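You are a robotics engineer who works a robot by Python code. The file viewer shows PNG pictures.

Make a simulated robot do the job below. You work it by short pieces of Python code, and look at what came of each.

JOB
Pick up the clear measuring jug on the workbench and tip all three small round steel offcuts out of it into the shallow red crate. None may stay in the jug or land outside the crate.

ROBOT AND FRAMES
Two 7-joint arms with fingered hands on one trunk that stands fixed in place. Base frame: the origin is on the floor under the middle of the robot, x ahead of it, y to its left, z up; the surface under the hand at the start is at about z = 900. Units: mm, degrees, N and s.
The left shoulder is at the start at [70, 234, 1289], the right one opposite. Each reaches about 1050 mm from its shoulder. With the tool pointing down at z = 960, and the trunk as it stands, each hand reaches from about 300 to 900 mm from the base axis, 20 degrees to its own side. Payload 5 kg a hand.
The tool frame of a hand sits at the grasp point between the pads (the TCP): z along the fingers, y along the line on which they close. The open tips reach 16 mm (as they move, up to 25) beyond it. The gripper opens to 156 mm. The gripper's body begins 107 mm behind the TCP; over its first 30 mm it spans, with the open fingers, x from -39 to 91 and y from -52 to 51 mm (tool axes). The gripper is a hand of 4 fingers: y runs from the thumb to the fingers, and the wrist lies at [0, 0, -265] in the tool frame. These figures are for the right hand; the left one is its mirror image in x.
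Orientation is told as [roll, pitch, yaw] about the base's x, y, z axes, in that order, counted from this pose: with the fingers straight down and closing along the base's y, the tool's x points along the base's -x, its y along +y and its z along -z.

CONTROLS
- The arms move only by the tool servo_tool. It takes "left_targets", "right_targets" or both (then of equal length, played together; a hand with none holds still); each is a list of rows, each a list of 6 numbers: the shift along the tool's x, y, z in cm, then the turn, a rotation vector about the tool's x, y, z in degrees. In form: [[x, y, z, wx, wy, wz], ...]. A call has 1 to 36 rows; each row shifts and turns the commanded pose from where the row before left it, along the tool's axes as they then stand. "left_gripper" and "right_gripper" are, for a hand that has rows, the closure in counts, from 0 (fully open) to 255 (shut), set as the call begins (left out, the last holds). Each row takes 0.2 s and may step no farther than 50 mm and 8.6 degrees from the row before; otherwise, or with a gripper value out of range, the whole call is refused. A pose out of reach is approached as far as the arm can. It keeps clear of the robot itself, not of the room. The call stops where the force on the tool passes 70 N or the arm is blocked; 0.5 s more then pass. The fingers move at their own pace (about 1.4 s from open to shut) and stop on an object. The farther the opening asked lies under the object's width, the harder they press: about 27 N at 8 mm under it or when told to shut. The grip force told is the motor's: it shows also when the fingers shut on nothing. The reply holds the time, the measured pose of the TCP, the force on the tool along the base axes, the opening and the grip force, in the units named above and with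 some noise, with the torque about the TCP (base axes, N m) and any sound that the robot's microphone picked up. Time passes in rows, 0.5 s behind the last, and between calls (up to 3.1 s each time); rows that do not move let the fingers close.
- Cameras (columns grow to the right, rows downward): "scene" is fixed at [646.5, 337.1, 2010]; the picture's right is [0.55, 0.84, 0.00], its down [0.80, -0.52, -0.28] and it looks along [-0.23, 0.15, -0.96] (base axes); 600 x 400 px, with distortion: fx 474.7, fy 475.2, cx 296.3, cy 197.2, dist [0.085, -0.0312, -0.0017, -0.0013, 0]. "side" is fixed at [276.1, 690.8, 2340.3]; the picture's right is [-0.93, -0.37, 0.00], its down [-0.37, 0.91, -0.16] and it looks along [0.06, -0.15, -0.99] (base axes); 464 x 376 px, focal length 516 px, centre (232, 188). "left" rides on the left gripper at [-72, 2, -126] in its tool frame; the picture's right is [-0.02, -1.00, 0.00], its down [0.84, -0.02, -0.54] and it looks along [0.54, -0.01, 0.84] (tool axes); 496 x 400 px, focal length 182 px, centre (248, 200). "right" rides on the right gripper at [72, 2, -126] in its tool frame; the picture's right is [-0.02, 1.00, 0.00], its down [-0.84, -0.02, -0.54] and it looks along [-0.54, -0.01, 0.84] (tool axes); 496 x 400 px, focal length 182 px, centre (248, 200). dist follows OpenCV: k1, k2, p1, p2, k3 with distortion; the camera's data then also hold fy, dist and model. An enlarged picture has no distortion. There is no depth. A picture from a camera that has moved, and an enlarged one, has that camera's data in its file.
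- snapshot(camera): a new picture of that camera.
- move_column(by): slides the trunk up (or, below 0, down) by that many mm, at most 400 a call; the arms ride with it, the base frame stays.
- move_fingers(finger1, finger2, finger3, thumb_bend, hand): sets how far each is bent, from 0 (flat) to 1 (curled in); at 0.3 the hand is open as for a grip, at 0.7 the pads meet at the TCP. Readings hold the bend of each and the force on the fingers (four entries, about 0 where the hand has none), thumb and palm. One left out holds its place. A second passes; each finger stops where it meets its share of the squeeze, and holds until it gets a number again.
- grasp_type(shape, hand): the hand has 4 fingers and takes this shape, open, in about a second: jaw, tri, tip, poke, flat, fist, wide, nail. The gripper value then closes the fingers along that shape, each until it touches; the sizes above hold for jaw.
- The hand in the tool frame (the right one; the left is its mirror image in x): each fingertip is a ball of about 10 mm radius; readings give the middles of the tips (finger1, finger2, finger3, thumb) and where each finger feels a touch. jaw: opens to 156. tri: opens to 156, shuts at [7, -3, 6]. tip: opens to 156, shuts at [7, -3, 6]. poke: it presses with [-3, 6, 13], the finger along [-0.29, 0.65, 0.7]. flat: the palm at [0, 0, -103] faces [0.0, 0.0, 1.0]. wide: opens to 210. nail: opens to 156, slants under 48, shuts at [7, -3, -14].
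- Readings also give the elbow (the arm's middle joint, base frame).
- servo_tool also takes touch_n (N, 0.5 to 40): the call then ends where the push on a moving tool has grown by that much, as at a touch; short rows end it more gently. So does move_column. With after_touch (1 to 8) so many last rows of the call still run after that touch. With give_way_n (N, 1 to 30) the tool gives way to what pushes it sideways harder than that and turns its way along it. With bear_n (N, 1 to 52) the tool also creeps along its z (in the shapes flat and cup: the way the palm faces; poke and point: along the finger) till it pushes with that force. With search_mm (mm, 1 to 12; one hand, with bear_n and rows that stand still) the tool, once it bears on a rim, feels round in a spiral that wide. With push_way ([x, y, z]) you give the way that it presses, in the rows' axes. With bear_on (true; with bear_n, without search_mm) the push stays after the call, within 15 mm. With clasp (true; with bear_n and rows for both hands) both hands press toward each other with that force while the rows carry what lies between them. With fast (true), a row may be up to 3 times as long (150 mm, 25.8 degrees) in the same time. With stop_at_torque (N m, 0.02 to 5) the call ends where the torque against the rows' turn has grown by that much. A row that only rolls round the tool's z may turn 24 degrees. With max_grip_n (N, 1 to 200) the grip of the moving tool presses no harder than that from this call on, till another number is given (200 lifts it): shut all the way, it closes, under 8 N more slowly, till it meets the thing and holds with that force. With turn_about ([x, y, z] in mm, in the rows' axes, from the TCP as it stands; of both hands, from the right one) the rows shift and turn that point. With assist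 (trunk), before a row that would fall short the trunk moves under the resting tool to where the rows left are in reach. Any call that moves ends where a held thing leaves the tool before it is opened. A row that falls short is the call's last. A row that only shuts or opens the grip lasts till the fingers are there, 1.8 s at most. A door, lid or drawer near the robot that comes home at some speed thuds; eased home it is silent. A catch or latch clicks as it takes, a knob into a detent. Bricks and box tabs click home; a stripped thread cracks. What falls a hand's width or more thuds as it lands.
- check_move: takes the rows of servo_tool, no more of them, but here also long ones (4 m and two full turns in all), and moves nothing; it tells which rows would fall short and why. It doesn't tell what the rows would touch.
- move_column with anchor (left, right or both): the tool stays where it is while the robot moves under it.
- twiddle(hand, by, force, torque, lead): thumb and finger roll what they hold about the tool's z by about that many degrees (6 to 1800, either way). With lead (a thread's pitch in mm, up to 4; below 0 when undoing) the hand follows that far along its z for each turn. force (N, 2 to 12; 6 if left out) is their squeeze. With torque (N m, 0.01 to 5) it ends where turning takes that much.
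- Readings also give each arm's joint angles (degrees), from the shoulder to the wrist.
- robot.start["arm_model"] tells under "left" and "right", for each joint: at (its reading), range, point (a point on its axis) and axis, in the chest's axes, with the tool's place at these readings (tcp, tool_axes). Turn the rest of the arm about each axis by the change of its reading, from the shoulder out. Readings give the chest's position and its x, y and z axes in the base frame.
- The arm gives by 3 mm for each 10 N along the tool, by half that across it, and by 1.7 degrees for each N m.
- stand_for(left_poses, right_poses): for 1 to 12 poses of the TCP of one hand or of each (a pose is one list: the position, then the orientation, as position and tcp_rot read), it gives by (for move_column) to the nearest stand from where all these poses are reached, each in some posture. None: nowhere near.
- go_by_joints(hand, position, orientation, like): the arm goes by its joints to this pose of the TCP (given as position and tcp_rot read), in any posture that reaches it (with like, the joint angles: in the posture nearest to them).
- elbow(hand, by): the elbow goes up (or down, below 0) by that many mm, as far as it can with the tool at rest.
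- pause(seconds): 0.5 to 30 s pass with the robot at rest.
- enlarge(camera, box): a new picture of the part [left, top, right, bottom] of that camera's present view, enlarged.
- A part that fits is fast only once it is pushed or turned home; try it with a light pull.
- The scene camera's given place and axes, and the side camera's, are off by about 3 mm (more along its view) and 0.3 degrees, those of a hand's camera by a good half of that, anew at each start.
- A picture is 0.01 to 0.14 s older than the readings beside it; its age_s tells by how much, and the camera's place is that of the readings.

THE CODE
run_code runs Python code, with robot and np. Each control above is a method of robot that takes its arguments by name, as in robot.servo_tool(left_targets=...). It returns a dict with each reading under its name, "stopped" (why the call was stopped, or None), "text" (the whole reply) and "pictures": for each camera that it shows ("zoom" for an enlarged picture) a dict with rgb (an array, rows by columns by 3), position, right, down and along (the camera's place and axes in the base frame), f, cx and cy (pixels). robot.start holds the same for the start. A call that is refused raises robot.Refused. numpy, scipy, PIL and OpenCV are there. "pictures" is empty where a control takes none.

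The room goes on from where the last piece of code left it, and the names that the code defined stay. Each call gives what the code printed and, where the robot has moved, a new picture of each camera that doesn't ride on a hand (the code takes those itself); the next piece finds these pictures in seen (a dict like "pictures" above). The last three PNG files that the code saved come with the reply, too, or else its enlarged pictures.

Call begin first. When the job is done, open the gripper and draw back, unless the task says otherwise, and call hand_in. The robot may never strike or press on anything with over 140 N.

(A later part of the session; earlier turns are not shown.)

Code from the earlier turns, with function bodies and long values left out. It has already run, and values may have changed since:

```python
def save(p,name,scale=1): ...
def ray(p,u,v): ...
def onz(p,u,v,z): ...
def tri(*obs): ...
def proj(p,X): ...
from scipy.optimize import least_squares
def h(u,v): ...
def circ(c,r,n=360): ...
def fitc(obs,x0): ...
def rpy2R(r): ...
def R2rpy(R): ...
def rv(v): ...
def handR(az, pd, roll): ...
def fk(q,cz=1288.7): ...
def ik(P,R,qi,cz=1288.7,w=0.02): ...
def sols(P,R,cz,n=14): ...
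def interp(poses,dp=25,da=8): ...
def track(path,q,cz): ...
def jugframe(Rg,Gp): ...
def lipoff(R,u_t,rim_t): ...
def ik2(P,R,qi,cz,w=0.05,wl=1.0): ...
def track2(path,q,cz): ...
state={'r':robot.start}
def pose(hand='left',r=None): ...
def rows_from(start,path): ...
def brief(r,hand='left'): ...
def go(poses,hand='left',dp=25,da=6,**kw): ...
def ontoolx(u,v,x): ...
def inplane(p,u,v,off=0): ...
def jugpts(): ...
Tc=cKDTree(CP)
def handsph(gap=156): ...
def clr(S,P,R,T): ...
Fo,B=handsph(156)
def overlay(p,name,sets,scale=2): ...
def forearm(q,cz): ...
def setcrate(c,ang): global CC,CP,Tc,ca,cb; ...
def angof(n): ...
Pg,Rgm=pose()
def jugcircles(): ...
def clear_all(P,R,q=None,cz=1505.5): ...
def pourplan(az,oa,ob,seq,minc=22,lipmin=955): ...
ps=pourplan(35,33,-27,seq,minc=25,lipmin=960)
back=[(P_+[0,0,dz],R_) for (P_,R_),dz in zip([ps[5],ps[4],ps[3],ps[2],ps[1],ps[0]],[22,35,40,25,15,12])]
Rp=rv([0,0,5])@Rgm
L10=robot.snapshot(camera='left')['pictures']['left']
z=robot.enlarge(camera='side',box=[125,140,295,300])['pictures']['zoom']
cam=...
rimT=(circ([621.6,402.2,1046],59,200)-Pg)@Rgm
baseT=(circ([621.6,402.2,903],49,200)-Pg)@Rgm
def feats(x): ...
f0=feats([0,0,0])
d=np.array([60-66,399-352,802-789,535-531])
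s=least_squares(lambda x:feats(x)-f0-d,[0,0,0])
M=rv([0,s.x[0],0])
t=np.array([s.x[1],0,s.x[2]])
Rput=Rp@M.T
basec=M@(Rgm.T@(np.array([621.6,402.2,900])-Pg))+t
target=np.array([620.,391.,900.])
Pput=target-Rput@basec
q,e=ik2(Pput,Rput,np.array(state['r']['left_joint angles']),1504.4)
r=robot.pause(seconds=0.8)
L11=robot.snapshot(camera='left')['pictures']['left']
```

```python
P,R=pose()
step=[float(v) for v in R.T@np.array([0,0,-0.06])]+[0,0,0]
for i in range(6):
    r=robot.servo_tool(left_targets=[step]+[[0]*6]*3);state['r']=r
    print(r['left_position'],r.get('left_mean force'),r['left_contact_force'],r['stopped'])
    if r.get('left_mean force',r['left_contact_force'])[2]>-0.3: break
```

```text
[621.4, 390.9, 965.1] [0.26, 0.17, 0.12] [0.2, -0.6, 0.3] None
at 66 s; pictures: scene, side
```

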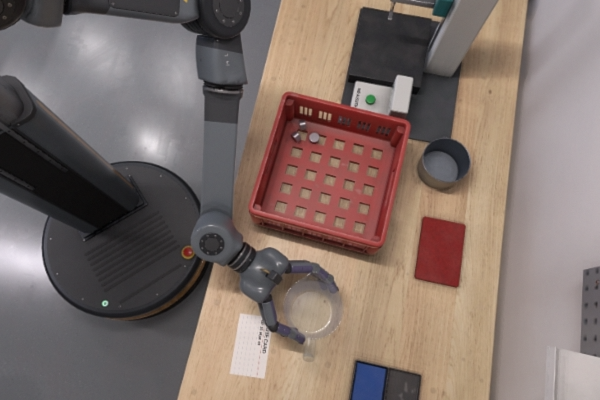

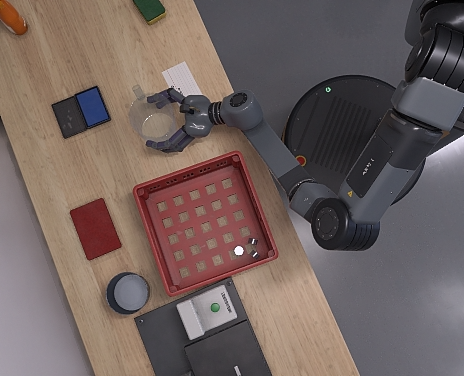

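```python
r=robot.servo_tool(left_targets=[[0]*6]*6,left_gripper=30);brief(r);print(r['left_finger forces'])
P,R=pose();f2=np.array([R[0,2],R[1,2],0]);f2/=np.linalg.norm(f2)
r=go([(P-14*f2+[0,0,2],R)],dp=5)
r=robot.servo_tool(left_targets=[[0]*6]*3,left_gripper=0);brief(r)
r=go([(P-80*f2+[0,0,45],R)],dp=8,touch_n=4)
if not r['stopped']:
    r=go([(P-90*f2+[0,0,140],R),(P-80*f2+[0,-20,240],R)],dp=20)
r=robot.pause(seconds=2);brief(r)
z=robot.enlarge(camera='scene',box=[220,70,480,390])['pictures']['zoom'];save(z,'zc1.png',2)
z=robot.enlarge(camera='side',box=[100,70,300,310])['pictures']['zoom'];save(z,'zc2.png',2)
L12=robot.snapshot(camera='left')['pictures']['left'];overlay(L12,'l.png',[(circ([621.6,402.2,1046],59,40),(0,255,0)),(circ([621.6,402.2,903],49,40),(0,255,0))])
```

```text
t 67.9 stopped None
   position [621.3, 390.9, 965.1];   tcp_rot [-0.5, -63.8, 22.8];   contact_force [0.0, 0.4, -0.1];   moment [0.01, 0.02, -0.01];   finger_gap 138.3;   grip_force 0.1;   joint angles [3.0, 57.4, -53.8, 96.4, -40.1, -53.8, -153.2];   elbow [101.8, 514.1, 1292.6];  chest [0.2, -0.3, 1504.4]
  > left joints allow a turn about the tool's z of: [20.0, -260.0]
[0.0, 0.0, 0.0, 0.0, 0.0, 0.1]
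t 69.6 stopped None
   position [606.4, 386.7, 965.1];   tcp_rot [-0.5, -63.8, 22.8];   contact_force [-1.1, -0.8, 0.4];   moment [0.01, 0.01, -0.03];   finger_gap 138.3;   grip_force 0.1;   joint angles [1.6, 58.3, -54.0, 98.2, -40.8, -55.1, -152.4];   elbow [95.3, 519.8, 1297.7];  chest [0.2, -0.3, 1504.4]
  > left joints allow a turn about the tool's z of: [20.0, -270.0]
t 70.8 stopped None
   position [606.3, 386.6, 965.1];   tcp_rot [-0.5, -63.8, 22.8];   contact_force [-0.9, -0.4, 0.2];   moment [0.01, 0.0, -0.03];   finger_gap 155.4;   grip_force 0.1;   joint angles [1.6, 58.3, -54.0, 98.2, -40.8, -55.1, -152.5];   elbow [95.3, 519.8, 1297.7];  chest [0.2, -0.3, 1504.4]
  > left joints allow a turn about the tool's z of: [20.0, -270.0]
t 74.4 stopped None
   position [547.9, 359.4, 1011.7];   tcp_rot [-0.6, -63.8, 22.9];   contact_force [-0.3, 0.2, 0.6];   moment [0.01, 0.03, -0.01];   finger_gap 155.4;   grip_force 0.1;   joint angles [-4.8, 65.9, -53.9, 112.8, -40.3, -64.0, -152.4];   elbow [76.0, 543.9, 1334.0];  chest [0.1, -0.3, 1504.4]
  > left joints allow a turn about the tool's z of: [20.0, -290.0]
t 77.0 stopped None
   position [547.6, 341.3, 1203.8];   tcp_rot [-0.4, -63.8, 22.9];   contact_force [0.0, 0.2, 0.2];   moment [-0.01, 0.02, 0.01];   finger_gap 155.4;   grip_force 0.0;   joint angles [-2.0, 85.3, -44.8, 140.7, -19.6, -74.8, -160.9];   elbow [92.0, 580.0, 1449.6];  chest [0.1, -0.5, 1504.4]
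  > left joints allow a turn about the tool's z of: [10.0, -360.0]
t 79.0 stopped None
   position [547.8, 341.6, 1203.4];   tcp_rot [-0.4, -63.9, 22.8];   contact_force [-0.6, 0.0, -0.4];   moment [0.03, 0.01, 0.0];   finger_gap 155.4;   grip_force 0.1;   joint angles [-2.0, 85.2, -44.8, 140.6, -19.8, -74.9, -160.9];   elbow [92.0, 580.0, 1449.6];  chest [0.2, -0.3, 1504.4]
at 79 s; pictures: scene, side, zc1.png, zc2.png, l.png
```

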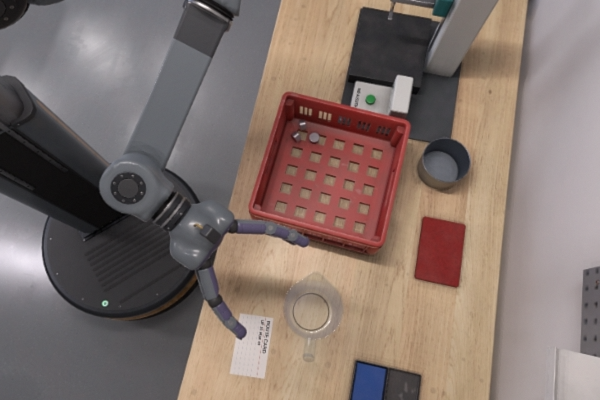

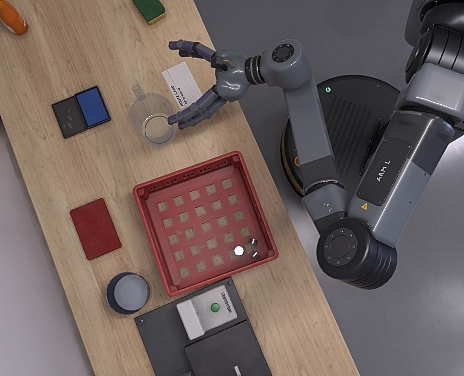

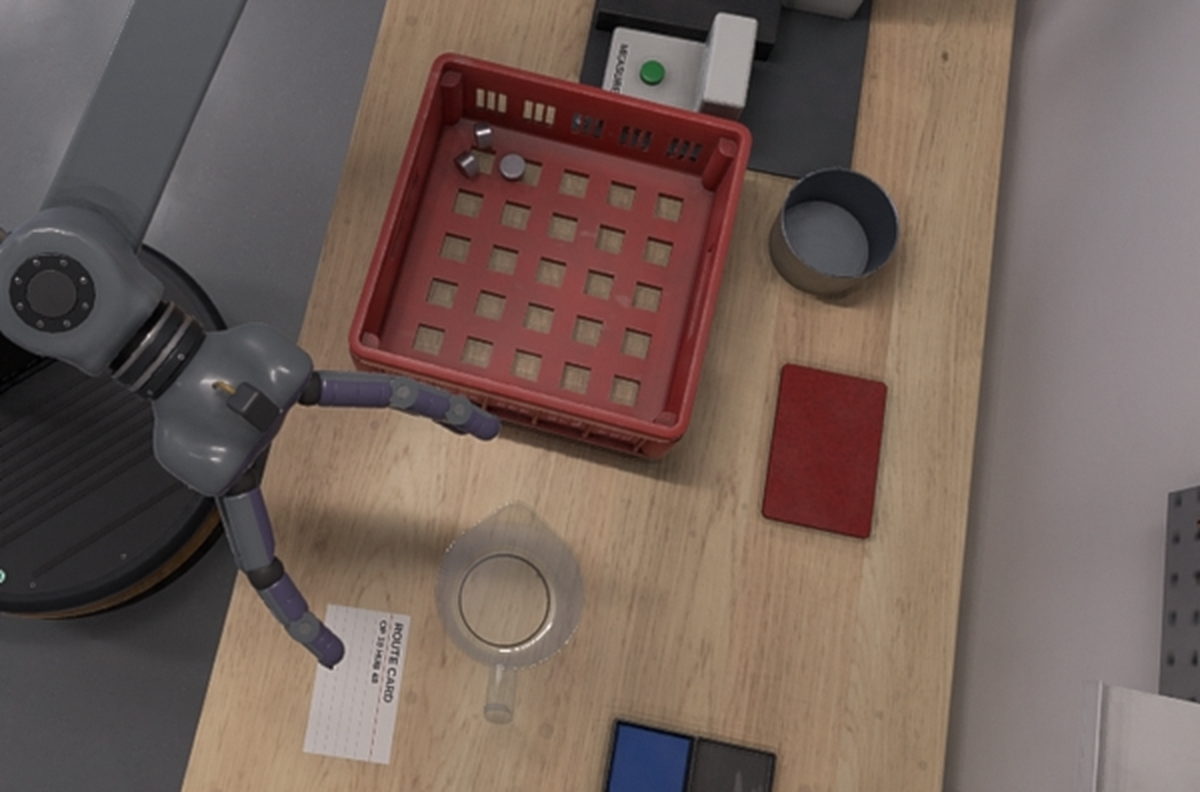

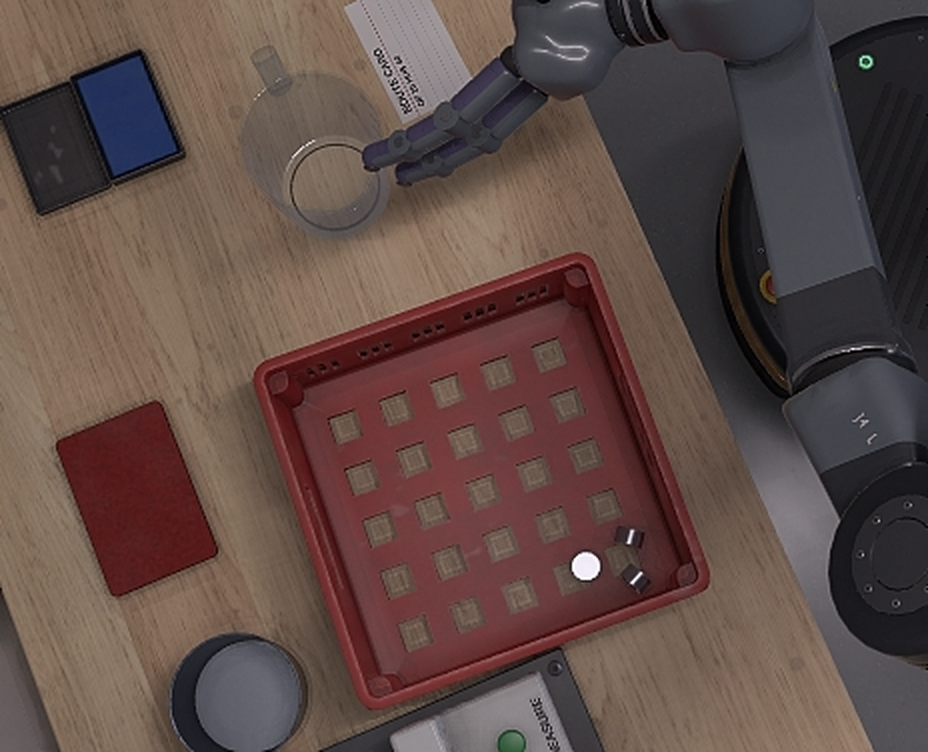

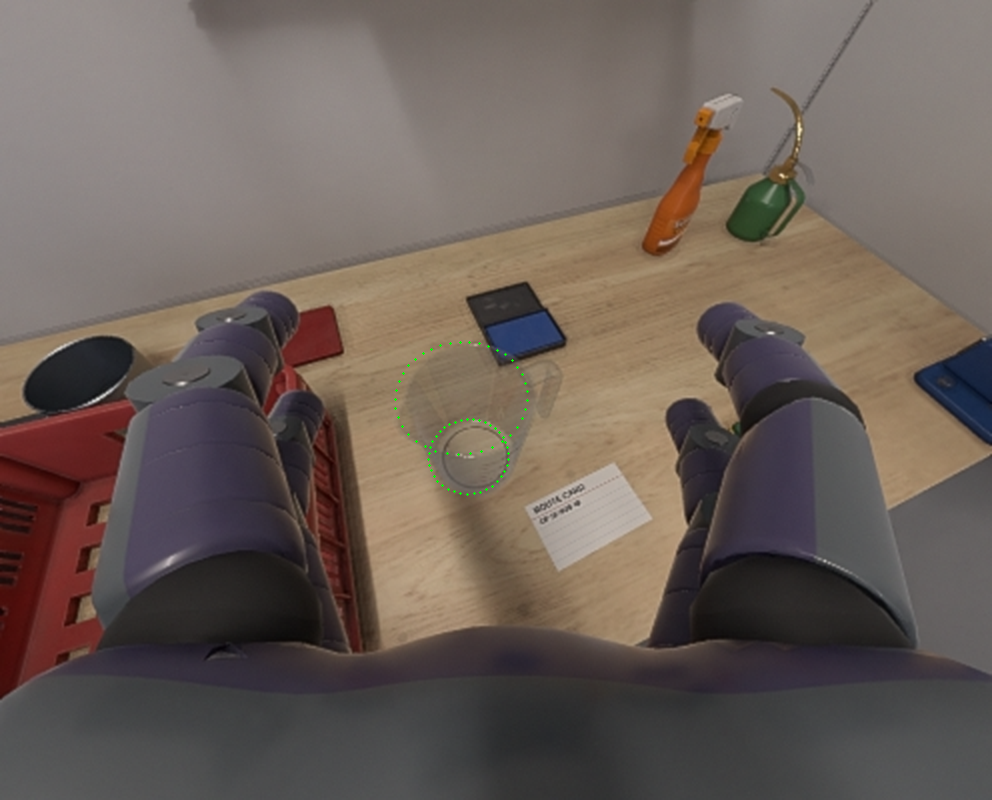

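Request:
hand_in()

```text
Handed in.
```

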